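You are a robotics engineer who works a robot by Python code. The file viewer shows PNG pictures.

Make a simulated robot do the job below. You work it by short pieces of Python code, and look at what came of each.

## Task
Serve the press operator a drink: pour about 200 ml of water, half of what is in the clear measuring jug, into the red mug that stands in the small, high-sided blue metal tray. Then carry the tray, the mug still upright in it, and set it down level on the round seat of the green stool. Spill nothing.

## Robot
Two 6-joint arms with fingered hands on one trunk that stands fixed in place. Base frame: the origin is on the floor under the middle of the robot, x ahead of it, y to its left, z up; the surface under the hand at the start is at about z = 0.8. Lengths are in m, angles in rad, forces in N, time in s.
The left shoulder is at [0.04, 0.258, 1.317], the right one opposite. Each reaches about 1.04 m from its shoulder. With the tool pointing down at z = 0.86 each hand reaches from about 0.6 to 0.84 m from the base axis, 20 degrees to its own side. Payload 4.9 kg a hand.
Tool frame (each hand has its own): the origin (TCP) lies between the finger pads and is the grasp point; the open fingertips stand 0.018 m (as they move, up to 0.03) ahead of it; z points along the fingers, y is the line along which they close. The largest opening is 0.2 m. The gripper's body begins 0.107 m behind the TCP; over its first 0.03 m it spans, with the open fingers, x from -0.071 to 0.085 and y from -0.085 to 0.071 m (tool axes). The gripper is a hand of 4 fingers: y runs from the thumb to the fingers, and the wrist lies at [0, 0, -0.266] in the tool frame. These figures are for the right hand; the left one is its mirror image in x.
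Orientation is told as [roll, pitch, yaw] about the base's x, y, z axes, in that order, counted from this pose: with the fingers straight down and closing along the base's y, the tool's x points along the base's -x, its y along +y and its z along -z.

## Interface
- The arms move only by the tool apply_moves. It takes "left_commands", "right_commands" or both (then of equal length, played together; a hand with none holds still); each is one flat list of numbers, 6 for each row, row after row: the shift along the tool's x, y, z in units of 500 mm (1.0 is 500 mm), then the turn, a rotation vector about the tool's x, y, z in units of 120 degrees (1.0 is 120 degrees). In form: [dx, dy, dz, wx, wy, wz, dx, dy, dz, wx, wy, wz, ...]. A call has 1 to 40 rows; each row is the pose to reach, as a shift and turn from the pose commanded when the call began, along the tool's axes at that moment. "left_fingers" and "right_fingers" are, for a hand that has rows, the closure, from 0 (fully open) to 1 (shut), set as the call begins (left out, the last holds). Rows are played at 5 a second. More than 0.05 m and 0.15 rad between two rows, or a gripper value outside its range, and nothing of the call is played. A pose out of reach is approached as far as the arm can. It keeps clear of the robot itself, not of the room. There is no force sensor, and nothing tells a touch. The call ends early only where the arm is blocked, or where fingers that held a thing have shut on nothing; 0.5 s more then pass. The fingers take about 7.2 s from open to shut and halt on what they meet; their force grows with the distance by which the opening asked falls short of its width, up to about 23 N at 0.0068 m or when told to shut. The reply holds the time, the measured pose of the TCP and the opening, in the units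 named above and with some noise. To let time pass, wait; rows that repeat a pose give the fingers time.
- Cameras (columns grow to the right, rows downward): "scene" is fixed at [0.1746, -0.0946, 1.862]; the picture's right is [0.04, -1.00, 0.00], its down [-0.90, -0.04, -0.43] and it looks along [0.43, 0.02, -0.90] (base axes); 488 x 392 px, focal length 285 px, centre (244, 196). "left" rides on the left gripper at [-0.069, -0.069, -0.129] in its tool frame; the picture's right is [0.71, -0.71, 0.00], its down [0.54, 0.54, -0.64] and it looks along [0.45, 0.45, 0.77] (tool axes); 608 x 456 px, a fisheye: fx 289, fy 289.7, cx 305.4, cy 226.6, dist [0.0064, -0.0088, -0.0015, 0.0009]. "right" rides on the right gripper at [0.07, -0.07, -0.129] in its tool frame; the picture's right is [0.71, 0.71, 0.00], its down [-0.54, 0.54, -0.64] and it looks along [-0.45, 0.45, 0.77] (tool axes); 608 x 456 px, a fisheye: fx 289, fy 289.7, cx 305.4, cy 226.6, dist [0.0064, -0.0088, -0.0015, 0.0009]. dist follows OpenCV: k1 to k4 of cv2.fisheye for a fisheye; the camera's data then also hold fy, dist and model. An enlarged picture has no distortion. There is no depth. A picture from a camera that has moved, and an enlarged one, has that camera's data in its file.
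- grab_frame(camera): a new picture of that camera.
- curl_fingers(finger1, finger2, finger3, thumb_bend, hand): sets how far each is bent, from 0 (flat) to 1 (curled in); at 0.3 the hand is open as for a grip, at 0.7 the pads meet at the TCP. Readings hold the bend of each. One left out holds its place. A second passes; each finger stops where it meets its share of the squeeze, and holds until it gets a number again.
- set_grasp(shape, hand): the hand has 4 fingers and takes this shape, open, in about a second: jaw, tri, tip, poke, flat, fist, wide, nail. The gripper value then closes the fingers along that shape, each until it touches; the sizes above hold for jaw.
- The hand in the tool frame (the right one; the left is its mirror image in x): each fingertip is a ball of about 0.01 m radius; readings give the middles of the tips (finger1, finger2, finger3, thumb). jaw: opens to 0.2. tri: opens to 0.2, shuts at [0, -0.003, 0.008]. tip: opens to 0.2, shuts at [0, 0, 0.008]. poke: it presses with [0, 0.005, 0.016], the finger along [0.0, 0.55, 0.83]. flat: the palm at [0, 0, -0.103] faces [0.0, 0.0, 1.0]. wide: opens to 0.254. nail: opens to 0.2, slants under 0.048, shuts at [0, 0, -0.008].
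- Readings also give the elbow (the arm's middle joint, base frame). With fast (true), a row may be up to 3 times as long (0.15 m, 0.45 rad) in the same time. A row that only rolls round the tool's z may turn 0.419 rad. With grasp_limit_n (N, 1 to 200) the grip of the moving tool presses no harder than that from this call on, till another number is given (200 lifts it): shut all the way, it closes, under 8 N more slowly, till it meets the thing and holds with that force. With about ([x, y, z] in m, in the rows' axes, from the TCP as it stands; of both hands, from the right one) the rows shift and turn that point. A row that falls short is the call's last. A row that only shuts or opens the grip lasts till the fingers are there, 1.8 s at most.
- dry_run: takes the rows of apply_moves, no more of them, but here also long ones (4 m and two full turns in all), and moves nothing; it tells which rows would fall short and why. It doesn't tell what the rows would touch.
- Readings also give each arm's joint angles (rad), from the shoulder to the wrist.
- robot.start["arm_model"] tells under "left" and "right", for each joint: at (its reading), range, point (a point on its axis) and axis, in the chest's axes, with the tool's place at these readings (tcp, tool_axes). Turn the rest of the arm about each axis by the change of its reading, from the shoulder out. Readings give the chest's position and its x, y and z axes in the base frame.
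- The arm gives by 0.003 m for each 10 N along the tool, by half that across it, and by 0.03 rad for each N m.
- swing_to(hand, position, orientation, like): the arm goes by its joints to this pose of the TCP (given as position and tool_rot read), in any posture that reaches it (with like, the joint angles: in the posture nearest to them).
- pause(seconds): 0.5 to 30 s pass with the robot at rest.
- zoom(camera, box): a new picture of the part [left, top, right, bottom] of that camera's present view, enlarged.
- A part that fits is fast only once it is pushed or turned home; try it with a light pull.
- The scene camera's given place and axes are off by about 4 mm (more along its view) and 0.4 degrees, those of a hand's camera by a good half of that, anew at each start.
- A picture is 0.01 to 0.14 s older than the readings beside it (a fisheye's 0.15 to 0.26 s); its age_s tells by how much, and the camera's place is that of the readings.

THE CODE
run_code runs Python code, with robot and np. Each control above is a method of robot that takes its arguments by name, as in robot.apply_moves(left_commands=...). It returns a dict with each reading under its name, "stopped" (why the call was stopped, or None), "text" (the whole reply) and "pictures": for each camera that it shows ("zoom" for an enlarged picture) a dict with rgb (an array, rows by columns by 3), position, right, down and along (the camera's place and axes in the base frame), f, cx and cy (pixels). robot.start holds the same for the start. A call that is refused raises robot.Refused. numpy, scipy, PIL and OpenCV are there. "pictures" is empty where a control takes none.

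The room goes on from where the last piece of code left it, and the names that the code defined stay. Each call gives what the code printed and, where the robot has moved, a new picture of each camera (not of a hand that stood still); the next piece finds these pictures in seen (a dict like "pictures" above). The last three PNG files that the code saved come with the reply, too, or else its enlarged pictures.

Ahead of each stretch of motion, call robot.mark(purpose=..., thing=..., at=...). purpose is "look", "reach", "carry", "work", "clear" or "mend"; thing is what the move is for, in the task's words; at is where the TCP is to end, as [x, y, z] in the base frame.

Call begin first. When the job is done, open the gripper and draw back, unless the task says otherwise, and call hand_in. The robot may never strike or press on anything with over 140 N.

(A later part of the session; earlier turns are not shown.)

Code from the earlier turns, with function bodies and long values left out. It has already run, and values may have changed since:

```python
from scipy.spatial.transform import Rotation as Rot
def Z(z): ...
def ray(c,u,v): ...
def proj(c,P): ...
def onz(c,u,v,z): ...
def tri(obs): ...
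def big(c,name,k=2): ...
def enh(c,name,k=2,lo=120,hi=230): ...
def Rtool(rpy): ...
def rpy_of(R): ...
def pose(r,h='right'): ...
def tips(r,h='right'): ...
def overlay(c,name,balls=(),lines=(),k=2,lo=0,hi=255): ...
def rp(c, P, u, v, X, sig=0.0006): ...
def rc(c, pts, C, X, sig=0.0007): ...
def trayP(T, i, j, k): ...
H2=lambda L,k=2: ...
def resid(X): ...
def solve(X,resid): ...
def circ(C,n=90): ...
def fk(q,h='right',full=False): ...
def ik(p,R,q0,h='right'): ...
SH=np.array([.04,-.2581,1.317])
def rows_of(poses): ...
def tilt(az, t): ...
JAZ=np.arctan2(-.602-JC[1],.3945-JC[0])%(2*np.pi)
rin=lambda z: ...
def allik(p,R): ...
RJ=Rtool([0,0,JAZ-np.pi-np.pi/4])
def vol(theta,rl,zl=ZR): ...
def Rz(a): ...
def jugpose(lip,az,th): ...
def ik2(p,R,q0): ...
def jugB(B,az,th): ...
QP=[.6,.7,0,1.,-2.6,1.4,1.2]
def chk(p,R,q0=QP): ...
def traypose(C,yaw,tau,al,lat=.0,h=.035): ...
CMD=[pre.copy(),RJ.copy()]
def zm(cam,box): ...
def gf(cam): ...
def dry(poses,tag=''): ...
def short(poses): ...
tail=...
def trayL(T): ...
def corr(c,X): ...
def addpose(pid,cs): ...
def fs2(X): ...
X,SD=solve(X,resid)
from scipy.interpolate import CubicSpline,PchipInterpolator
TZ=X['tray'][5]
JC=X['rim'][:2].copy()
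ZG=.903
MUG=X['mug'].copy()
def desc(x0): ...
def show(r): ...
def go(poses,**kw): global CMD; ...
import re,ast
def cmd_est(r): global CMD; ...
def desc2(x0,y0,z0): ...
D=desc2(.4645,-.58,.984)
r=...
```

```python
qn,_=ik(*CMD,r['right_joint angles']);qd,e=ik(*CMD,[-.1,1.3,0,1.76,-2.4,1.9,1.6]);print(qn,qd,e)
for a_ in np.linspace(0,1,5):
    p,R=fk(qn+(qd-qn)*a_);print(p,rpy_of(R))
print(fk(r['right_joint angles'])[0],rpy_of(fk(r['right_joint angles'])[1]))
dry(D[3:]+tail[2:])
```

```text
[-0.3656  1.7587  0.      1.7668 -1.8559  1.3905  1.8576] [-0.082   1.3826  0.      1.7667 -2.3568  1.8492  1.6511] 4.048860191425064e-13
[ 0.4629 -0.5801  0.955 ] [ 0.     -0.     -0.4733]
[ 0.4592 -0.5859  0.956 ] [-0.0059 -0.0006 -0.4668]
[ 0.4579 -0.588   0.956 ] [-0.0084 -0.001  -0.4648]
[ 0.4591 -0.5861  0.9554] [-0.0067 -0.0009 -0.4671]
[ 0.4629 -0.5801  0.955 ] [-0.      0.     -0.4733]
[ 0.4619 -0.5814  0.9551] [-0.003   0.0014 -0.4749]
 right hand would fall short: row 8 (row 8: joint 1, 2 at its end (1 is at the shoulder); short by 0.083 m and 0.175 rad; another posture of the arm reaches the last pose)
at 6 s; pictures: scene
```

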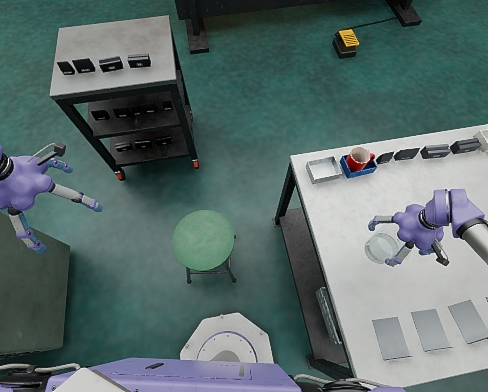

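```python
try:
    r=robot.swing_to(hand='right',position=CMD[0].tolist(),orientation=rpy_of(RJ).tolist(),like=[0.05,1.0,0.0,1.75,-2.5,2.0,1.55]);show(r)
    print([l for l in r['text'].split('\n') if not l.startswith(('left_','right_','chest'))])
except robot.Refused as e: print(e)
```

```text
t 7.6 stopped None p [ 0.4634 -0.5804  0.9544] err [ 0.5 -0.3 -0.6] roterr [-0.0004  0.0013 -0.0017] 
 q [-0.368, 1.763, 0.0, 1.766, -1.85, 1.386, 1.859] w 0.148 bend [0.4, 0.4, 0.4, 0.41] 
 tips [[0.0835, 0.0005, 0.0081], [0.0001, 0.0843, 0.0076], [-0.0845, -0.0001, 0.009], [-0.0002, -0.0853, 0.0084]]
['t: 7.6']
at 8 s; pictures: scene
```

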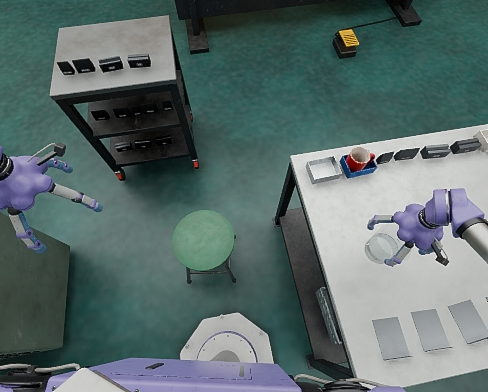

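```python
for C,yd in(([.829,-.549,TZ],16),([.80,-.553,TZ+.05],22),([.76,-.50,TZ+.075],40),([.745,-.37,TZ+.075],58),([.745,-.22,TZ+.06],70),([.74,-.1,TZ+.0],76),([.70,-.02,.68],76),([.64,.03,.56],74),([.58,.055,.48],70),([.555,.06,.4435],66)):
    p,R=traypose(C,np.radians(yd),35,-.021);print(C,yd,p-.266*R[:,2],chk(p,R),short([(p,R)]))
res=[]
for x in(.55,.6,.65,.7,.75,.8):
  for y in(-.55,-.5,-.45,-.4,-.35,-.3):
    for th in(25,35,45):
      for azd in(198,215,235):
        R=tilt(np.radians(azd-180),np.radians(th))@RJ;p=np.array([x,y,1.06]);w=p-.266*R[:,2]-SH
        d=np.linalg.norm(w)
        if d>.76 or -w[1]/d>.5: continue
        q,e,_=chk(p,R)
        if e<1e-3 and q[1]<.52 and q[4]>-2.78: res.append((np.linalg.norm(p-CMD[0]),x,y,th,azd,q))
res.sort(key=lambda t:t[0])
for t in res[:12]:print(t)
```

```text
[0.829, -0.549, np.float64(0.7949390726590907)] 16 [ 0.6522 -0.5997  1.0626] (array([ 0.7634,  0.5122,  0.    ,  0.7073, -2.7183,  1.2639,  0.4469]), 0.0, np.float64(0.746))  another posture of the arm reaches the last pose)
[0.8, -0.553, np.float64(0.8449390726590907)] 22 [ 0.6295 -0.6219  1.1126] (array([ 0.6894,  0.5988,  0.    ,  0.9028, -2.6849,  1.4579,  0.356 ]), 0.0, np.float64(0.722))  another posture of the arm reaches the last pose)
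[0.76, -0.5, np.float64(0.8699390726590907)] 40 [ 0.6191 -0.6182  1.1376] (array([ 0.6465,  0.6313,  0.    ,  1.0179, -2.6434,  1.6998,  0.0406]), 0.0, np.float64(0.705))  another posture of the arm reaches the last pose)
[0.745, -0.37, np.float64(0.8699390726590907)] 58 [ 0.6476 -0.526   1.1376] (array([ 0.6463,  0.4838,  0.    ,  1.1215, -2.7976,  1.914 , -0.1978]), 0.0, np.float64(0.688))  another posture of the arm reaches the last pose)
[0.745, -0.22, np.float64(0.8549390726590906)] 70 [ 0.6821 -0.3928  1.1226] (array([ 0.6731,  0.2388,  0.    ,  1.141 , -3.0254,  2.0104, -0.3224]), 0.0, np.float64(0.684))  another posture of the arm reaches the last pose)
[0.74, -0.1, np.float64(0.7949390726590907)] 76 [ 0.6955 -0.2784  1.0626] (array([ 0.6684,  0.0332,  0.    ,  1.0286, -3.1206,  1.8759, -0.3404]), 0.0, np.float64(0.703))  another posture of the arm reaches the last pose)
[0.7, -0.02, 0.68] 76 [ 0.6555 -0.1984  0.9476] (array([ 0.5548, -0.0935,  0.    ,  0.9166, -3.0847,  1.5723, -0.2707]), 0.0, np.float64(0.72))  another posture of the arm reaches the last pose)
[0.64, 0.03, 0.56] 74 [ 0.5893 -0.1468  0.8276] (array([ 0.4646, -0.1616,  0.    ,  0.724 , -2.9728,  1.2156, -0.2247]), 0.0, np.float64(0.744))  another posture of the arm reaches the last pose)
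[0.58, 0.055, 0.48] 70 [ 0.5171 -0.1178  0.7476] (array([ 0.3837, -0.1962,  0.    ,  0.5968, -2.8576,  0.9395, -0.1872]), 0.0, np.float64(0.756))  no clear posture reaches the last pose from here)
[0.555, 0.06, 0.4435] 66 [ 0.4802 -0.108   0.7111] (array([ 0.3717, -0.2045,  0.    ,  0.4873, -2.7508,  0.7667, -0.1673]), 0.0, np.float64(0.764))  no clear posture reaches the last pose from here)
(np.float64(0.3817033141066501), 0.7, -0.3, 45, 235, array([ 0.561 ,  0.5072,  0.    ,  1.5777, -2.6579,  1.962 ,  1.6015]))
(np.float64(0.38261915791031686), 0.75, -0.35, 45, 215, array([ 0.5721,  0.5074,  0.    ,  1.558 , -2.7555,  1.7563,  1.5959]))
(np.float64(0.38261915791031686), 0.75, -0.35, 45, 235, array([ 0.7205,  0.5006,  0.    ,  1.2973, -2.6851,  1.9703,  1.4375]))
(np.float64(0.39635516900880713), 0.8, -0.4, 45, 215, array([ 0.7346,  0.4995,  0.    ,  1.2728, -2.7409,  1.7235,  1.4494]))
(np.float64(0.39635516900880713), 0.8, -0.4, 45, 235, array([ 0.9374,  0.4811,  0.    ,  0.9235, -2.7435,  1.9483,  1.2492]))
(np.float64(0.4146171969419503), 0.75, -0.3, 45, 235, array([ 0.6982,  0.4186,  0.    ,  1.3775, -2.7628,  1.9762,  1.501 ]))
(np.float64(0.42143495346257176), 0.8, -0.35, 45, 235, array([ 0.8822,  0.4219,  0.    ,  1.0478, -2.7735,  1.9405,  1.3445]))
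at 8 s; pictures: scene
```

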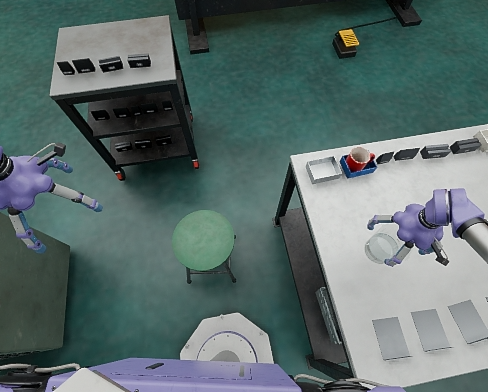

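```python
def segd(p,a,b):
    t=np.clip((p-a)@(b-a)/max((b-a)@(b-a),1e-9),0,1);return np.linalg.norm(p-a-t*(b-a))
def wrap(a): return (a+np.pi)%(2*np.pi)-np.pi
pS=np.array([.60,-.58,1.09]);RS=tilt(0,np.radians(25))@RJ
qS,e=ik(pS,RS,r['right_joint angles']);print(qS,e)
res=[]
for wx,wy in((.52,-.41),(.56,-.44),(.6,-.48),(.64,-.52),(.67,-.56)):
  for wz in(1.14,1.2,1.26):
    for th in(50,60,70,80):
      for azd in(-30,-20,-10,0,10):
        R=tilt(np.radians(azd),np.radians(th))@RJ;p=np.array([wx,wy,wz])+.266*R[:,2]
        if p[2]<1.085: continue
        q,e=ik2(p,R,[.6,.5,0,1.2,.5,-1.,-.8])
        if e>1e-3 or q[1]>.53 or q[5]>-.5: continue
        qp,_=ik2(p,R,[.6,.5,0,1.2,-3.1,1.,1.6])
        if abs(wrap(qp[4]))<2.97 or qp[5]<0: continue
        P=np.array([fk(qS+(q-qS)*a_)[0] for a_ in np.linspace(0,1,21)])
        res.append((round(max(segd(x,pS,p) for x in P),3),round(P[:,2].min(),3),wx,wy,wz,th,azd,p,q,qp[4]))
res.sort(key=lambda t:t[0])
for t in res[:25]:print(t)
```

```text
[-0.2455  1.9336  0.      1.7252 -1.5958  0.9843  1.9759] 1.4827726462827049e-08
(np.float64(0.12), np.float64(1.09), 0.52, -0.41, 1.14, 80, -10, array([ 0.778 , -0.4555,  1.0938]), array([ 0.2265,  0.497 ,  0.    ,  1.7894,  0.2535, -0.7612, -0.6341]), np.float64(-3.2828950034998745))
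(np.float64(0.123), np.float64(1.09), 0.52, -0.41, 1.14, 80, 0, array([ 0.782 , -0.41  ,  1.0938]), array([ 0.2266,  0.4969,  0.    ,  1.7894,  0.515 , -0.6987, -0.7335]), np.float64(-2.9868163605646934))
(np.float64(0.14), np.float64(1.09), 0.56, -0.44, 1.14, 80, -10, array([ 0.818 , -0.4855,  1.0938]), array([ 0.3391,  0.4916,  0.    ,  1.6218,  0.3187, -0.6873, -0.7575]), np.float64(-3.176912319892188))
(np.float64(0.144), np.float64(1.09), 0.56, -0.44, 1.2, 80, -10, array([ 0.818 , -0.4855,  1.1538]), array([ 0.4059,  0.527 ,  0.    ,  1.681 ,  0.4089, -0.8296, -0.7338]), np.float64(-3.166061999752581))
(np.float64(0.169), np.float64(1.09), 0.6, -0.48, 1.14, 80, -10, array([ 0.858 , -0.5255,  1.0938]), array([ 0.4661,  0.4965,  0.    ,  1.4179,  0.4221, -0.5961, -0.9305]), np.float64(-3.0240888239024923))
(np.float64(0.172), np.float64(1.09), 0.6, -0.48, 1.2, 80, -10, array([ 0.858 , -0.5255,  1.1538]), array([ 0.5256,  0.5263,  0.    ,  1.4795,  0.4852, -0.7344, -0.8922]), np.float64(-3.0363455051912456))
(np.float64(0.18), np.float64(1.09), 0.56, -0.44, 1.2, 70, -10, array([ 0.8062, -0.4834,  1.109 ]), array([ 0.4058,  0.527 ,  0.    ,  1.681 ,  0.5387, -1.0283, -0.7252]), np.float64(-3.1534766447959073))
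(np.float64(0.194), np.float64(1.09), 0.64, -0.52, 1.14, 80, -20, array([ 0.8862, -0.6096,  1.0938]), array([ 0.6175,  0.4896,  0.    ,  1.1737,  0.1836, -0.5341, -0.9572]), np.float64(-3.2296908129136495))
(np.float64(0.194), np.float64(1.09), 0.64, -0.52, 1.2, 80, -20, array([ 0.8862, -0.6096,  1.1538]), array([ 0.6681,  0.5145,  0.    ,  1.2421,  0.2747, -0.6685, -0.9677]), np.float64(-3.2106489963751503))
(np.float64(0.201), np.float64(1.09), 0.6, -0.48, 1.2, 70, -20, array([ 0.8349, -0.5655,  1.109 ]), array([ 0.5254,  0.5264,  0.    ,  1.4795,  0.3879, -0.9881, -0.8213]), np.float64(-3.279867070953486))
(np.float64(0.207), np.float64(1.09), 0.6, -0.48, 1.2, 70, -10, array([ 0.8462, -0.5234,  1.109 ]), array([ 0.5255,  0.5263,  0.    ,  1.4795,  0.5888, -0.9378, -0.8685]), np.float64(-3.0490231659668345))
(np.float64(0.23), np.float64(1.09), 0.67, -0.56, 1.26, 80, -20, array([ 0.9162, -0.6496,  1.2138]), array([ 0.8754,  0.526 ,  0.    ,  1.0435,  0.3964, -0.6657, -1.1528]), np.float64(-3.0874385564817834))
(np.float64(0.231), np.float64(1.09), 0.67, -0.56, 1.2, 80, -20, array([ 0.9162, -0.6496,  1.1538]), array([ 0.8114,  0.512 ,  0.    ,  0.997 ,  0.3473, -0.5406, -1.163 ]), np.float64(-3.0694491247611877))
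(np.float64(0.233), np.float64(1.09), 0.64, -0.52, 1.2, 70, -20, array([ 0.8749, -0.6055,  1.109 ]), array([ 0.668 ,  0.5145,  0.    ,  1.2421,  0.4075, -0.8663, -0.9738]), np.float64(-3.1885406971244654))
(np.float64(0.268), np.float64(1.09), 0.67, -0.56, 1.26, 70, -20, array([ 0.9049, -0.6455,  1.169 ]), array([ 0.8753,  0.526 ,  0.    ,  1.0435,  0.4848, -0.87  , -1.1203]), np.float64(-3.113405390894841))
(np.float64(0.269), np.float64(1.09), 0.67, -0.56, 1.2, 70, -20, array([ 0.9049, -0.6455,  1.109 ]), array([ 0.8113,  0.512 ,  0.    ,  0.997 ,  0.4444, -0.7432, -1.1443]), np.float64(-3.082045366411775))
(np.float64(0.304), np.float64(1.09), 0.67, -0.56, 1.26, 60, -20, array([ 0.8865, -0.6388,  1.127 ]), array([ 0.8751,  0.526 ,  0.    ,  1.0436,  0.5683, -1.0777, -1.0725]), np.float64(-3.1543035246945106))
(np.float64(0.337), np.float64(1.089), 0.67, -0.56, 1.26, 50, -20, array([ 0.8615, -0.6297,  1.089 ]), array([ 0.875 ,  0.5261,  0.    ,  1.0437,  0.6539, -1.2897, -1.0119]), np.float64(-3.2072323201139827))
(np.float64(0.346), np.float64(1.089), 0.67, -0.56, 1.26, 50, -10, array([ 0.8707, -0.5954,  1.089 ]), array([ 0.875 ,  0.526 ,  0.    ,  1.0437,  0.805 , -1.2923, -1.0177]), np.float64(-3.0579485130199453))
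at 8 s; pictures: none, as the robot has not moved
```

```python
from scipy.spatial.transform import RotationSpline
def path(wps,v=.2,w=.6,n=None,ease=.3,start=None):
    W=[tuple(start or CMD)]+list(wps);P=np.array([a for a,b in W]);Rs=Rot.from_matrix(np.array([b for a,b in W]))
    d=np.maximum(np.linalg.norm(np.diff(P,axis=0),axis=1)/v,(Rs[:-1].inv()*Rs[1:]).magnitude()/w);t=np.r_[0,np.cumsum(d)]
    if n is None: n=max(3,int(np.ceil(t[-1]/(1-ease)*5)))
    x=np.linspace(0,1,2001);vel=np.minimum(1,np.minimum(x,1-x)/ease);vel=.5-.5*np.cos(np.pi*vel);S=np.cumsum(vel);S=(S-S[0])/(S[-1]-S[0])
    tt=np.interp(np.arange(1,n+1)/n,x,S)*t[-1]
    fp=PchipInterpolator(t,P);rv=(Rs*Rs[0].inv()).as_rotvec();fr=PchipInterpolator(t,rv)
    return [(fp(a),(Rot.from_rotvec(fr(a))*Rs[0]).as_matrix()) for a in tt]
pS=np.array([.60,-.58,1.11]);qS,e=ik(pS,RS,r['right_joint angles'])
RE=tilt(np.radians(-10),np.radians(77))@RJ;pE=np.array([.56,-.44,1.175])+.266*RE[:,2];qE,e=ik2(pE,RE,[.6,.5,0,1.2,.5,-1.,-.8])
Pj=np.array([fk(qS+(qE-qS)*a_)[0] for a_ in np.linspace(0,1,21)]);print(pE,qE,max(segd(x,pS,pE) for x in Pj),allik(pE,RE))
up=path([(np.array([.471,-.58,.978]),RJ),(np.array([.50,-.58,1.02]),tilt(0,np.radians(4))@RJ),(pS,RS)],v=.2)
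dry(up)
robot.mark(purpose='mend',thing='arm posture for reaching the red mug',at=pE.tolist())
r=go(up)
if not r['stopped'] and 'short' not in r['text']:
    try:
        r=robot.swing_to(hand='right',position=pE.tolist(),orientation=rpy_of(RE).tolist(),like=qE.tolist());CMD=[pE.copy(),RE.copy()];show(r)
    except robot.Refused as e: print(e)
```

```text
[ 0.8152 -0.485   1.1152] [ 0.3755  0.5134  0.      1.6593  0.4139 -0.8295 -0.7463] 0.15712738873578302 [array([ 0.3755,  0.5134,  0.    ,  1.6593,  0.4139, -0.8295, -0.7463])]
 every row is in reach
t 9.5 stopped None p [ 0.6019 -0.5799  1.1108] err [1.9 0.1 0.8] roterr [ 0.0061 -0.0016 -0.0012] 
 q [-0.209, 1.944, 0.0, 1.721, -1.581, 1.026, 1.953] w 0.148 bend [0.4, 0.4, 0.4, 0.41] 
 tips [[0.0835, 0.0005, 0.0081], [0.0001, 0.0843, 0.0076], [-0.0845, -0.0001, 0.009], [-0.0002, -0.0853, 0.0084]]
it found no way there; nothing moved
at 9 s; pictures: scene, right
```

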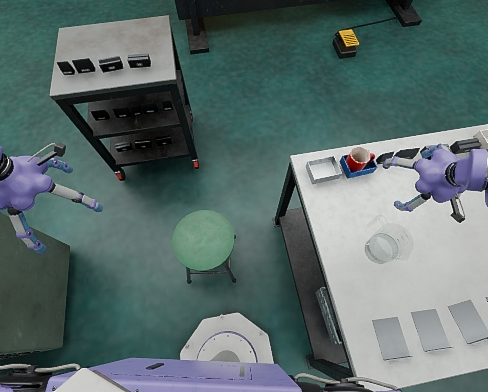

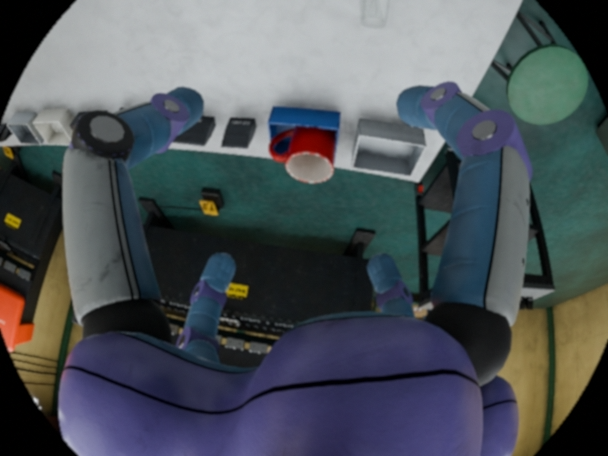

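```python
rB=r
dry([(pE,RE)])
c17=zm('right',[255,95,355,190]);c18=zm('right',[495,35,600,135])
overlay(corr(c17,X),'a.png',lines=trayL(X['tray'])+[circ(X['mug'])])
overlay(corr(c18,X),'b.png',lines=[circ(X['stool'])])
for a_ in np.linspace(0,1,11):
    p,R=fk(qS+(qE-qS)*a_);Ri=(Rot.from_rotvec(a_*Rot.from_matrix(RE@RS.T).as_rotvec())).as_matrix()@RS;print(p,R[:,2],round(Rot.from_matrix(R@Ri.T).magnitude(),2),round(np.linalg.norm(p-(pS+(pE-pS)*a_)),3))
```

```text
right hand would fall short: row 1 (row 1: joint 6 at its end (1 is at the shoulder); short by 0.129 m and 0.506 rad; another posture of the arm reaches the last pose)
[ 0.6  -0.58  1.11] [ 0.4226 -0.     -0.9063] 0.0 0.0
[ 0.6364 -0.5393  1.1253] [ 0.5954  0.2177 -0.7734] 0.3 0.038
[ 0.6714 -0.5133  1.159 ] [ 0.7494  0.3542 -0.5594] 0.54 0.073
[ 0.7009 -0.5068  1.2006] [ 0.867   0.3909 -0.3089] 0.71 0.106
[ 0.7233 -0.519   1.238 ] [ 0.9411  0.3301 -0.0728] 0.82 0.133
[ 0.7394 -0.5436  1.2604] [0.9754 0.1952 0.1028] 0.84 0.152
[ 0.7521 -0.5703  1.2613] [0.9819 0.0255 0.1878] 0.8 0.157
[ 0.765  -0.5869  1.2399] [ 0.9758 -0.1321  0.1742] 0.68 0.147
[ 0.7802 -0.5824  1.2015] [ 0.9691 -0.2343  0.0775] 0.5 0.118
[ 0.7979 -0.5492  1.156 ] [ 0.9657 -0.2503 -0.0694] 0.27 0.069
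[ 0.8152 -0.485   1.1152] [ 0.9596 -0.1692 -0.225 ] 0.0 0.0
at 9 s; pictures: scene, a.png, b.png
```

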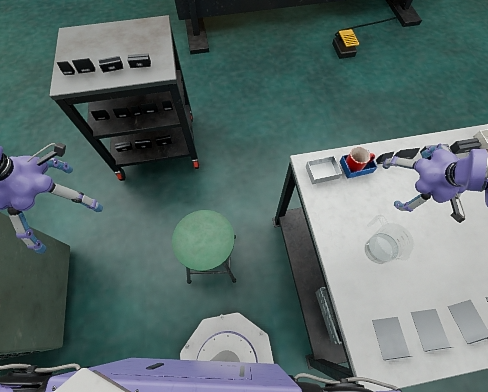

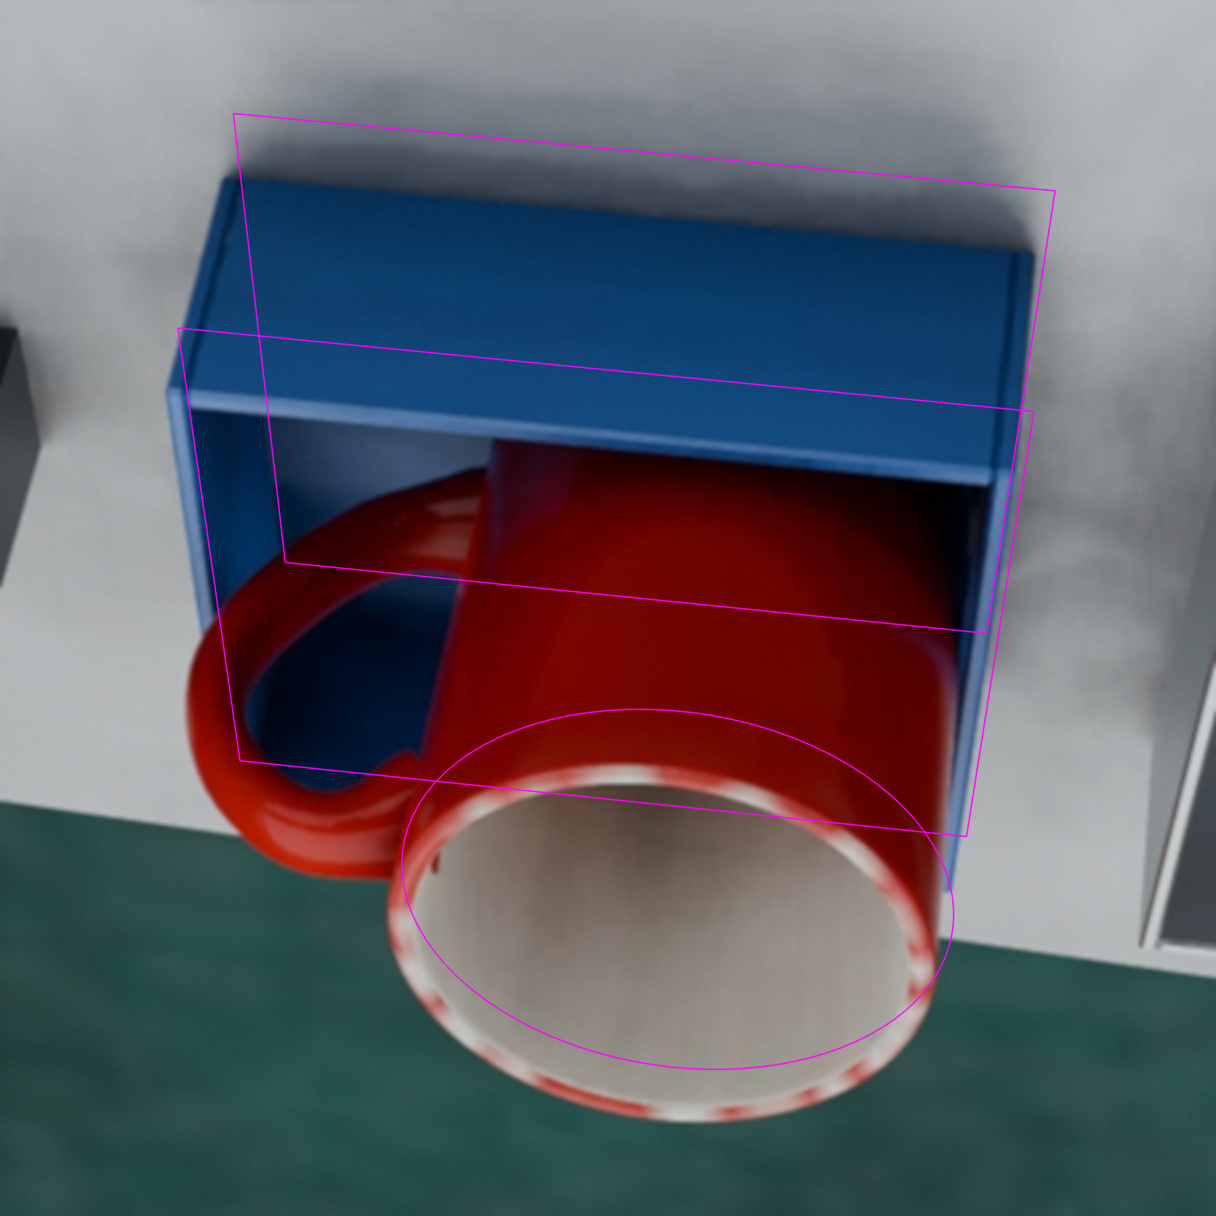

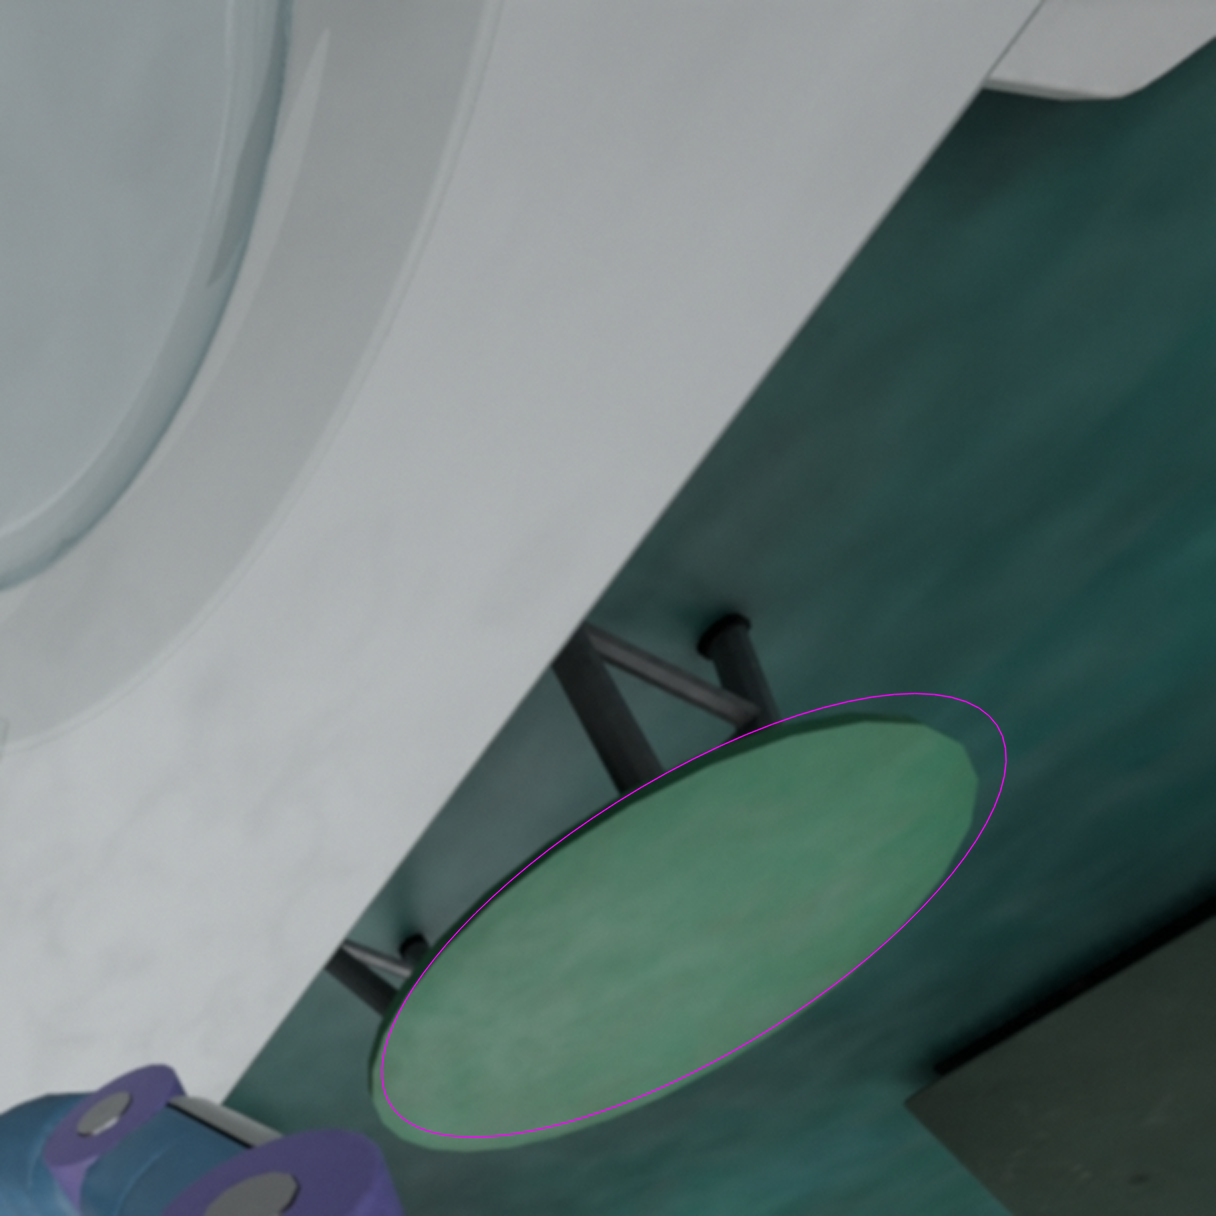

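```python
cands=[]
for w,th,azd in(((.52,-.41,1.15),82,-5),((.50,-.39,1.13),88,-5),((.48,-.37,1.11),90,-5)):
    R=tilt(np.radians(azd),np.radians(th))@RJ;p=np.array(w)+.266*R[:,2];q,e=ik2(p,R,[.6,.5,0,1.2,.5,-1.,-.8]);cands.append((p,R,q))
for p,R,q in cands:
    Pj=np.array([fk(qS+(q-qS)*a_)[0] for a_ in np.linspace(0,1,21)]);sol=allik(p,R);print(p,q,max(segd(x,pS,p) for x in Pj),sol)
    if len(sol)!=1: continue
    try:
        robot.mark(purpose='mend',thing='arm posture for reaching the red mug',at=p.tolist())
        r=robot.swing_to(hand='right',position=p.tolist(),orientation=rpy_of(R).tolist(),like=q.tolist());CMD=[p.copy(),R.copy()];show(r);break
    except robot.Refused as e: print(e)
```

```text
[ 0.7824 -0.433   1.113 ] [ 0.2372  0.5048  0.      1.8009  0.3617 -0.7097 -0.667 ] 0.11920524580097727 [array([ 0.2372,  0.5048,  0.    ,  1.8009,  0.3617, -0.7097, -0.667 ])]
it found no way there; nothing moved
[ 0.7648 -0.4132  1.1207] [ 0.1644  0.4703  0.      1.8594  0.1739 -0.5864 -0.5926] 0.08656348967485884 [array([ 0.1644,  0.4703,  0.    ,  1.8594,  0.1739, -0.5864, -0.5926])]
it found no way there; nothing moved
[ 0.745  -0.3932  1.11  ] [ 0.0943  0.425   0.      1.9102  0.045  -0.5362 -0.5428] 0.06958256291745826 [array([ 0.0943,  0.425 ,  0.    ,  1.9102,  0.045 , -0.5362, -0.5428])]
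it found no way there; nothing moved
at 9 s; pictures: scene
```

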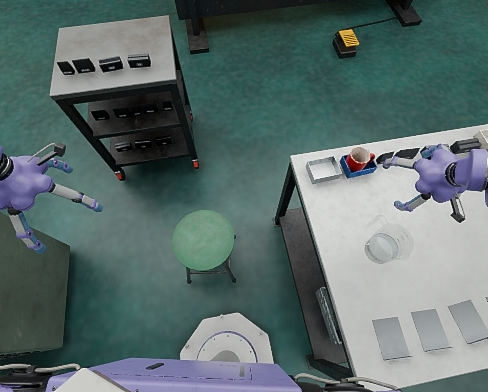

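```python
cands=[]
for p,th,azd in(((.72,-.34,1.08),52,35),((.8,-.4,1.06),47,35)):
    R=tilt(np.radians(azd),np.radians(th))@RJ;p=np.array(p);q,e=ik2(p,R,QP);cands.append((p,R,q))
for p,R,q in cands:
    Pj=np.array([fk(qS+(q-qS)*a_)[0] for a_ in np.linspace(0,1,21)]);sol=allik(p,R);print(p,q,max(segd(x,pS,p) for x in Pj),Pj[:,2].min(),sol)
    if any(x[1]>1.57 for x in sol): continue
    try:
        robot.mark(purpose='mend',thing='arm posture for reaching the red mug',at=p.tolist())
        r=robot.swing_to(hand='right',position=p.tolist(),orientation=rpy_of(R).tolist(),like=q.tolist());CMD=[p.copy(),R.copy()];show(r);break
    except robot.Refused as e: print(e)
```

```text
[ 0.72 -0.34  1.08] [ 0.4323  0.6254  0.      1.7234 -2.5168  1.5545  1.7562] 0.05002654749563304 1.049062217796822 [array([-0.719 ,  2.516 ,  0.    ,  1.7235, -1.8845, -0.4486, -2.5664]), array([ 0.4323,  0.6254,  0.    ,  1.7234, -2.5168,  1.5545,  1.7562]), array([-0.719 ,  2.5164,  0.    ,  1.7235,  1.0307,  0.4486,  0.3475]), array([ 0.4323,  0.6259,  0.    ,  1.7234,  1.5398, -1.5545, -0.4707])]
[ 0.8  -0.4   1.06] [ 0.7119  0.5129  0.      1.286  -2.6814  1.6751  1.4654] 0.08604597945778893 1.0440470927133672 [array([ 0.7119,  0.5129,  0.    ,  1.286 , -2.6814,  1.6751,  1.4654]), array([ 0.7119,  0.5132,  0.    ,  1.2861,  1.4741, -1.6752, -0.6623])]
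t 14.7 stopped None p [ 0.7997 -0.3997  1.0597] err [-0.3  0.3 -0.3] roterr [ 0.0041  0.002  -0.0025] 
 q [0.712, 0.513, 0.0, 1.286, -2.681, 1.677, 1.47] w 0.148 bend [0.4, 0.4, 0.4, 0.41] 
 tips [[0.0835, 0.0005, 0.0081], [0.0001, 0.0843, 0.0076], [-0.0845, -0.0001, 0.009], [-0.0002, -0.0853, 0.0084]]
at 15 s; pictures: scene, right
```

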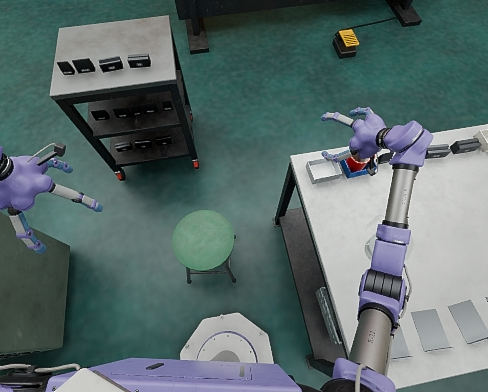

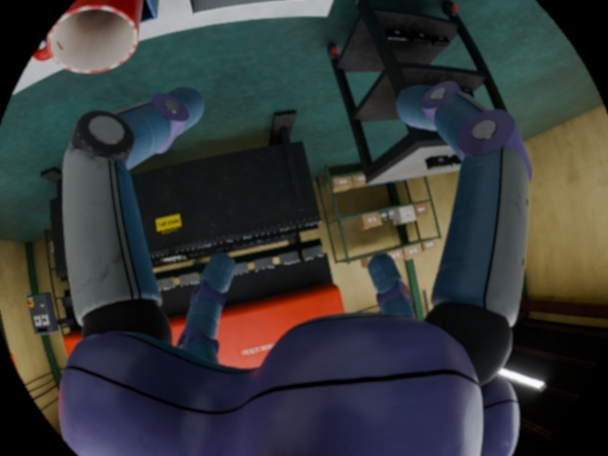

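```python
rC=r
c19=zm('right',[35,0,160,85])
overlay(corr(c19,X),'a.png',lines=trayL(X['tray'])+[circ(X['mug'])],lo=0,hi=200)
# self-collision limit along arcs at near full stretch
for q1,q4 in((.35,.5),(.45,.35)):
    poses=[fk([.8,.3,0,.7,-2.6,1.3,.8]),fk([.6,.0,0,.6,-2.6,1.,.3])]+[fk([q1,q2,0,q4,-2.55,.8,-.1]) for q2 in(-.1,-.15,-.175,-.2,-.225,-.25,-.275,-.3,-.35)]
    dry(poses,str(q1))
```

```text
0.35 right hand would fall short: row 5, 6, 7, 8, 9, 10, 11 (row 5: the arm would meet the robot's body; short by 0.006 m and 0.0 rad; no clear posture reaches the last pose from here)
0.45 right hand would fall short: row 6, 7, 8, 9, 10, 11 (row 6: the arm would meet the robot's body; short by 0.003 m and 0.0 rad; no clear posture reaches the last pose from here)
at 15 s; pictures: scene, a.png
```

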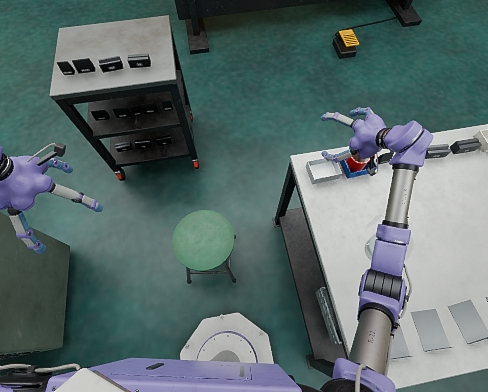

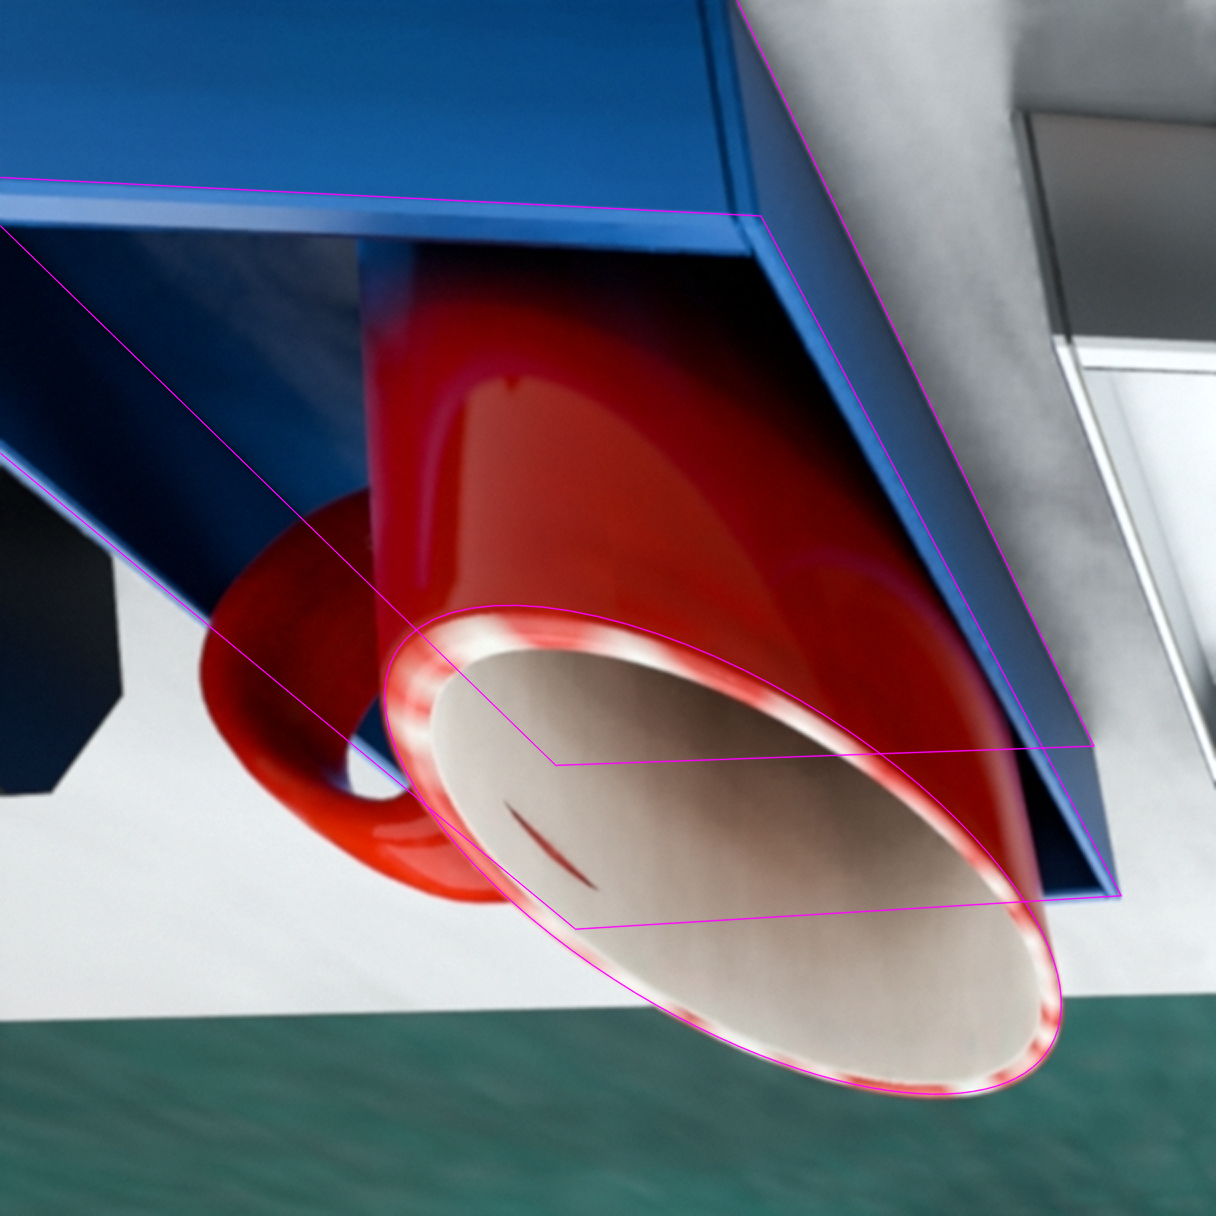

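```python
for tau,al in((35,-.021),(40,-.027)):
  off=.274*np.sin(np.radians(tau))-al;hh=.035+.274*np.cos(np.radians(tau))
  for wy,zc in((-.55,TZ+.03),(-.5,TZ+.06),(-.45,TZ+.06),(-.4,TZ+.06),(-.35,TZ+.03),(-.3,TZ),(-.25,.7),(-.2,.62),(-.15,.53),(-.11,.4435)):
    wz=zc+hh;wx=.04+np.sqrt(.764**2-(wy+.2581)**2-(wz-1.317)**2);out=[]
    for yd in(20,30,40,50,60,70):
        R=tilt(np.radians(yd),np.radians(tau))@Rtool([0,0,np.radians(yd)]);q,e=ik2(np.array([wx,wy,wz])+.266*R[:,2],R,[.8,.2,0,.7,-2.8,1.2,.3]);out.append(q[4])
    yd=np.radians(20+10*np.argmax(out));print(tau,wy,round(zc,3),np.array(out),'tray',np.round([wx+off*np.cos(yd),wy+off*np.sin(yd)],3),q[:2])
cc=corr(c19,X)
print([np.linalg.norm(onz(cc,u_/2,v_/2,X['mug'][2])[:2]-X['mug'][:2]) for u_,v_ in[(432,720),(550,648),(800,742),(1040,1010),(920,1080),(600,938)]])
```

```text
35 -0.55 0.825 [-2.8085 -2.7749 -2.7659 -2.7801 -2.8168 -2.8757] tray [ 0.843 -0.435] [0.9623 0.4052]
35 -0.5 0.855 [-2.9103 -2.8675 -2.8491 -2.8541 -2.8821 -2.9328] tray [ 0.872 -0.385] [1.0219 0.3327]
35 -0.45 0.855 [-2.9703 -2.9189 -2.8919 -2.8887 -2.9086 -2.9512] tray [ 0.866 -0.314] [1.0333 0.262 ]
35 -0.4 0.855 [-3.0308 -2.9708 -2.9353 -2.9239 -2.9358 -2.9705] tray [ 0.877 -0.264] [1.0416 0.1927]
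35 -0.35 0.825 [-3.064  -2.9945 -2.9504 -2.9313 -2.936  -2.9634] tray [ 0.876 -0.214] [1.006  0.1242]
35 -0.3 0.795 [-3.1043 -3.0246 -2.9714 -2.9443 -2.9418 -2.9623] tray [ 0.845 -0.146] [0.9679 0.0564]
35 -0.25 0.7 [-3.0977 -3.0007 -2.9358 -2.9014 -2.8943 -2.9113] tray [ 0.804 -0.096] [ 0.833  -0.0112]
35 -0.2 0.62 [-3.1202 -2.9989 -2.9183 -2.875  -2.8632 -2.8776] tray [ 0.753 -0.046] [ 0.7078 -0.0788]
35 -0.15 0.53 [-3.1574 -2.9888 -2.8821 -2.828  -2.8139 -2.8295] tray [0.671 0.004] [ 0.5462 -0.1468]
35 -0.11 0.444 [-3.2136 -2.9298 -2.7801 -2.7209 -2.7158 -2.7442] tray [0.559 0.044] [ 0.3559 -0.2016]
40 -0.55 0.825 [-2.686  -2.6507 -2.6438 -2.6627 -2.7059 -2.7732] tray [ 0.857 -0.419] [0.9404 0.4051]
40 -0.5 0.855 [-2.7946 -2.7475 -2.7289 -2.7368 -2.7698 -2.8275] tray [ 0.887 -0.369] [1.0009 0.3327]
40 -0.45 0.855 [-2.859  -2.8013 -2.7728 -2.7715 -2.7957 -2.8445] tray [ 0.877 -0.294] [1.0128 0.262 ]
40 -0.4 0.855 [-2.9245 -2.8562 -2.8177 -2.8071 -2.8225 -2.8627] tray [ 0.889 -0.244] [1.0214 0.1926]
40 -0.35 0.825 [-2.9605 -2.8806 -2.8325 -2.8139 -2.822  -2.8551] tray [ 0.888 -0.194] [0.9858 0.1242]
40 -0.3 0.795 [-3.0041 -2.9114 -2.8528 -2.8256 -2.8266 -2.8529] tray [ 0.881 -0.144] [0.9476 0.0564]
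40 -0.25 0.7 [-2.9908 -2.8767 -2.8064 -2.7739 -2.7729 -2.7982] tray [ 0.809 -0.074] [ 0.8114 -0.0112]
40 -0.2 0.62 [-3.0039 -2.858  -2.7717 -2.7333 -2.7312 -2.7571] tray [ 0.755 -0.024] [ 0.6843 -0.0788]
40 -0.15 0.53 [-3.0155 -2.8037 -2.6948 -2.6551 -2.6595 -2.6936] tray [0.698 0.006] [ 0.519  -0.1468]
40 -0.11 0.444 [-2.969  -2.5884 -2.4823 -2.4769 -2.5155 -2.5781] tray [0.579 0.046] [ 0.3212 -0.2017]
[np.float64(0.036238696996886734), np.float64(0.035678848240691605), np.float64(0.033330624640232696), np.float64(0.036298826429282026), np.float64(0.03599600743140362), np.float64(0.033391874947029186)]
at 15 s; pictures: none, as the robot has not moved
```

```python
ZG=.892
def tl(azd,th): return tilt(np.radians(azd),np.radians(th))@RJ
toJ=path([(np.array([.63,-.525,1.04]),tl(30,24)),(np.array([.51,-.573,1.005]),tl(25,5.5)),(np.array([.474,-.58,.962]),RJ),(np.array([.465,-.5802,.925]),RJ),(np.r_[JC,ZG],RJ)],v=.17,ease=.35)
def qpath(poses,q0,step=1,pr=True):
    Q=[];q=np.array(q0)
    for p,R in poses:
        q,e=ik2(p,R,q);Q.append(np.r_[q,e,np.linalg.norm(p-.266*R[:,2]-SH)])
    Q=np.array(Q)
    if pr:
        for i in range(0,len(Q),step): print(i,poses[i][0],Q[i])
    print('min',Q.min(0),'\nmax',Q.max(0));return Q
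Q=qpath(toJ,r['right_joint angles']);dry(toJ)
lip_t=RJ.T@(np.r_[JC+.0715*np.array([np.cos(JAZ),np.sin(JAZ)]),.943]-np.r_[JC,ZG]);bot_t=np.array([0,0,ZG-TZ])
for azd in(188,193,198):
  a=np.radians(azd)
  for th,h in((44,.09),(47,.05),(52,.025),(62,.02),(69,.02)):
    print(azd,th,chk(*jugpose(MUG[:3]+[-.014*np.cos(a),-.014*np.sin(a),h],a,np.radians(th))))
```

```text
0 [ 0.7997 -0.4003  1.06  ] [ 0.7114  0.5137  0.      1.2868 -2.6816  1.676   1.4654  0.      0.6561]
1 [ 0.7973 -0.4026  1.06  ] [ 0.7082  0.5193  0.      1.2922 -2.6827  1.6822  1.4651  0.      0.655 ]
2 [ 0.7913 -0.4084  1.0599] [ 0.6998  0.5338  0.      1.3058 -2.6855  1.6979  1.4642  0.      0.6522]
3 [ 0.7806 -0.4185  1.0596] [ 0.6848  0.5597  0.      1.329  -2.6902  1.7257  1.4622  0.      0.6474]
4 [ 0.7646 -0.4328  1.0587] [ 0.6628  0.5979  0.      1.3611 -2.6962  1.7658  1.4583  0.      0.6405]
5 [ 0.7436 -0.4504  1.0568] [ 0.6338  0.6473  0.      1.3993 -2.7027  1.8159  1.4519  0.      0.6321]
6 [ 0.7189 -0.4695  1.0539] [ 0.5988  0.7048  0.      1.4404 -2.7085  1.8717  1.4432  0.      0.6228]
7 [ 0.6921 -0.4883  1.0502] [ 0.5592  0.7663  0.      1.4814 -2.7124  1.9276  1.4336  0.      0.6133]
8 [ 0.6647 -0.5057  1.0458] [ 0.5161  0.8291  0.      1.5208 -2.7131  1.9793  1.4248  0.      0.6039]
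9 [ 0.6369 -0.5214  1.0412] [ 0.4686  0.8938  0.      1.5597 -2.7088  2.0249  1.4189  0.      0.5944]
10 [ 0.6077 -0.536   1.036 ] [ 0.4154  0.9621  0.      1.5986 -2.7005  2.0669  1.4157  0.      0.5847]
11 [ 0.5764 -0.55    1.0292] [ 0.3538  1.0346  0.      1.6367 -2.6898  2.1066  1.4139  0.      0.5749]
12 [ 0.5454 -0.5621  1.0203] [ 0.2827  1.1089  0.      1.6723 -2.6667  2.1285  1.4225  0.      0.5656]
13 [ 0.5172 -0.5712  1.0089] [ 0.2033  1.1808  0.      1.7041 -2.6252  2.1213  1.4489  0.      0.5572]
14 [ 0.4927 -0.5769  0.9905] [ 0.1242  1.2286  0.      1.7268 -2.5985  2.1049  1.4754  0.      0.5511]
15 [ 0.4747 -0.58    0.9638] [ 0.0433  1.252   0.      1.7385 -2.5667  2.0487  1.5158  0.      0.5479]
16 [ 0.4671 -0.5802  0.9384] [-0.0305  1.2703  0.      1.743  -2.5028  1.9403  1.5779  0.      0.5466]
17 [ 0.4643 -0.5802  0.9176] [-0.0518  1.2375  0.      1.7338 -2.5251  1.9136  1.5809  0.      0.5491]
18 [ 0.4632 -0.5802  0.9035] [-0.0569  1.2047  0.      1.7235 -2.5556  1.9083  1.5721  0.      0.5519]
19 [ 0.4629 -0.5802  0.8956] [-0.0571  1.1836  0.      1.7163 -2.5765  1.9083  1.5642  0.      0.5539]
20 [ 0.4629 -0.5802  0.8925] [-0.0566  1.1748  0.      1.7131 -2.5854  1.9089  1.5605  0.      0.5547]
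21 [ 0.4629 -0.5802  0.892 ] [-0.0565  1.1735  0.      1.7126 -2.5868  1.909   1.56    0.      0.5549]
min [-0.0571  0.5137  0.      1.2868 -2.7131  1.676   1.4139  0.      0.5466] 
max [ 0.7114  1.2703  0.      1.743  -2.5028  2.1285  1.5809  0.      0.6561]
 every row is in reach
188 44 (array([ 1.1707,  0.3883,  0.    ,  0.3905, -2.8611,  1.0883,  1.4247]), 0.0, np.float64(0.769))
188 47 (array([ 1.1063,  0.3903,  0.    ,  0.3885, -2.7361,  0.9737,  1.3946]), 0.0, np.float64(0.769))
188 52 (array([ 0.9956,  0.4015,  0.    ,  0.4887, -2.5909,  0.888 ,  1.3697]), 0.0, np.float64(0.764))
188 62 (array([ 0.8255,  0.4319,  0.    ,  0.6898, -2.342 ,  0.7646,  1.327 ]), 0.0, np.float64(0.748))
188 69 (array([ 0.743 ,  0.4485,  0.    ,  0.7657, -2.1205,  0.6634,  1.2305]), 0.0, np.float64(0.739))
193 44 (array([ 1.2426,  0.3918,  0.    ,  0.2611, -2.7924,  1.0823,  1.2722]), 0.0, np.float64(0.773))
193 47 (array([ 1.201 ,  0.3937,  0.    ,  0.2189, -2.6477,  0.9645,  1.2101]), 0.0, np.float64(0.773))
193 52 (array([ 1.0518,  0.4073,  0.    ,  0.388 , -2.5057,  0.9223,  1.1931]), 0.0, np.float64(0.769))
193 62 (array([ 0.8663,  0.4405,  0.    ,  0.6164, -2.2462,  0.8331,  1.1455]), 0.0, np.float64(0.754))
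193 69 (array([ 0.7833,  0.4583,  0.    ,  0.6929, -2.0212,  0.7538,  1.0437]), 0.0, np.float64(0.747))
198 44 (array([ 1.2899,  0.3964,  0.    ,  0.175 , -2.7405,  1.097 ,  1.1347]), 0.003, np.float64(0.777))
198 47 (array([ 1.2247,  0.3999,  0.    ,  0.175 , -2.6006,  1.0059,  1.0778]), 0.004, np.float64(0.778))
198 52 (array([ 1.1717,  0.41  ,  0.    ,  0.175 , -2.414 ,  0.9315,  0.9735]), 0.0012, np.float64(0.775))
198 62 (array([ 0.9243,  0.4463,  0.    ,  0.5146, -2.1754,  0.9099,  0.9653]), 0.0, np.float64(0.762))
198 69 (array([ 0.839 ,  0.4651,  0.    ,  0.5956, -1.9571,  0.8552,  0.8678]), 0.0, np.float64(0.756))
at 15 s; pictures: scene
```

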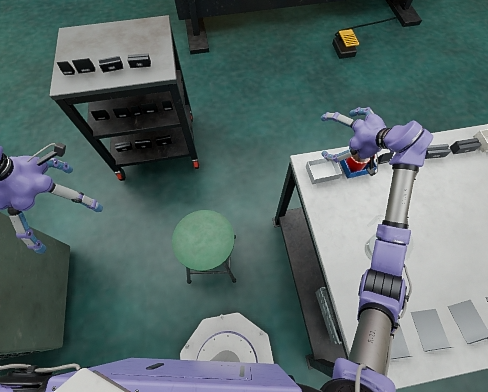

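```python
ZG=.897
toJ=path([(np.array([.63,-.525,1.04]),tl(30,24)),(np.array([.51,-.573,1.005]),tl(25,5.5)),(np.array([.474,-.58,.962]),RJ),(np.array([.465,-.5802,.925]),RJ),(np.r_[JC,ZG],RJ)],v=.17,ease=.35)
robot.mark(purpose='reach',thing='clear measuring jug',at=[float(JC[0]),float(JC[1]),ZG])
r=go(toJ,right_fingers=.22)
def ok(r): return not r['stopped'] and 'short' not in r['text']
if ok(r) and r['right_joint angles'][1]<1.5 and np.linalg.norm(pose(r)[0]-CMD[0])<.004:
    r=go([tuple(CMD)],right_fingers=1.0)
```

```text
t 19.8 stopped None p [ 0.4613 -0.5803  0.8971] err [-1.6086 -0.1216  0.1   ] roterr [-0.     -0.0022  0.0033] 
 q [-0.068, 1.199, 0.0, 1.723, -2.555, 1.892, 1.578] w 0.1535 bend [0.39, 0.39, 0.39, 0.4] 
 tips [[0.0877, 0.0, 0.0077], [0.0003, 0.0875, 0.0085], [-0.0875, -0.0002, 0.0088], [-0.0003, -0.0865, 0.0078]]
t 23.2 stopped None p [ 0.464  -0.5801  0.8966] err [ 1.0914  0.0784 -0.4   ] roterr [-0.     -0.0022  0.0033] 
 q [-0.063, 1.192, 0.0, 1.721, -2.566, 1.899, 1.573] w 0.11 bend [0.49, 0.51, 0.49, 0.46] 
 tips [[0.0623, -0.0027, 0.0088], [-0.0002, 0.0576, 0.0068], [-0.0629, -0.0027, 0.0082], [-0.0003, -0.0683, 0.0065]]
at 23 s; pictures: scene, right
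```

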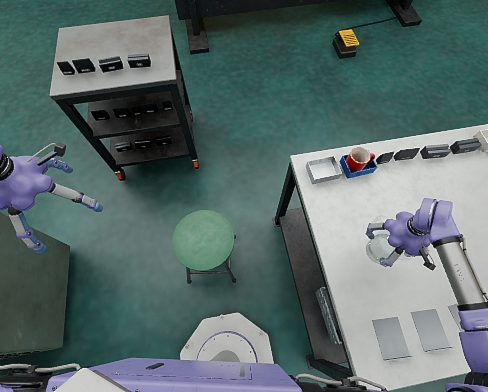

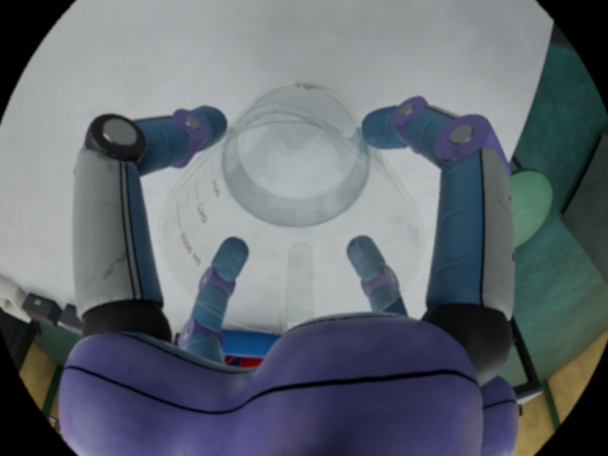

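```python
rG=r
c20=zm('right',[150,65,450,345]);c21=zm('right',[165,150,250,265]);c22=zm('scene',[350,205,430,275])
enh(c20,'a.png',2,110,195);enh(c21,'b.png',2,90,195)
overlay(corr(c22,X),'c.png',lines=[circ(X['rim']),circ(X['wat']),circ([*JC,TZ,.05])],k=3,lo=100,hi=225)
```

```text
at 23 s; pictures: a.png, b.png, c.png
```

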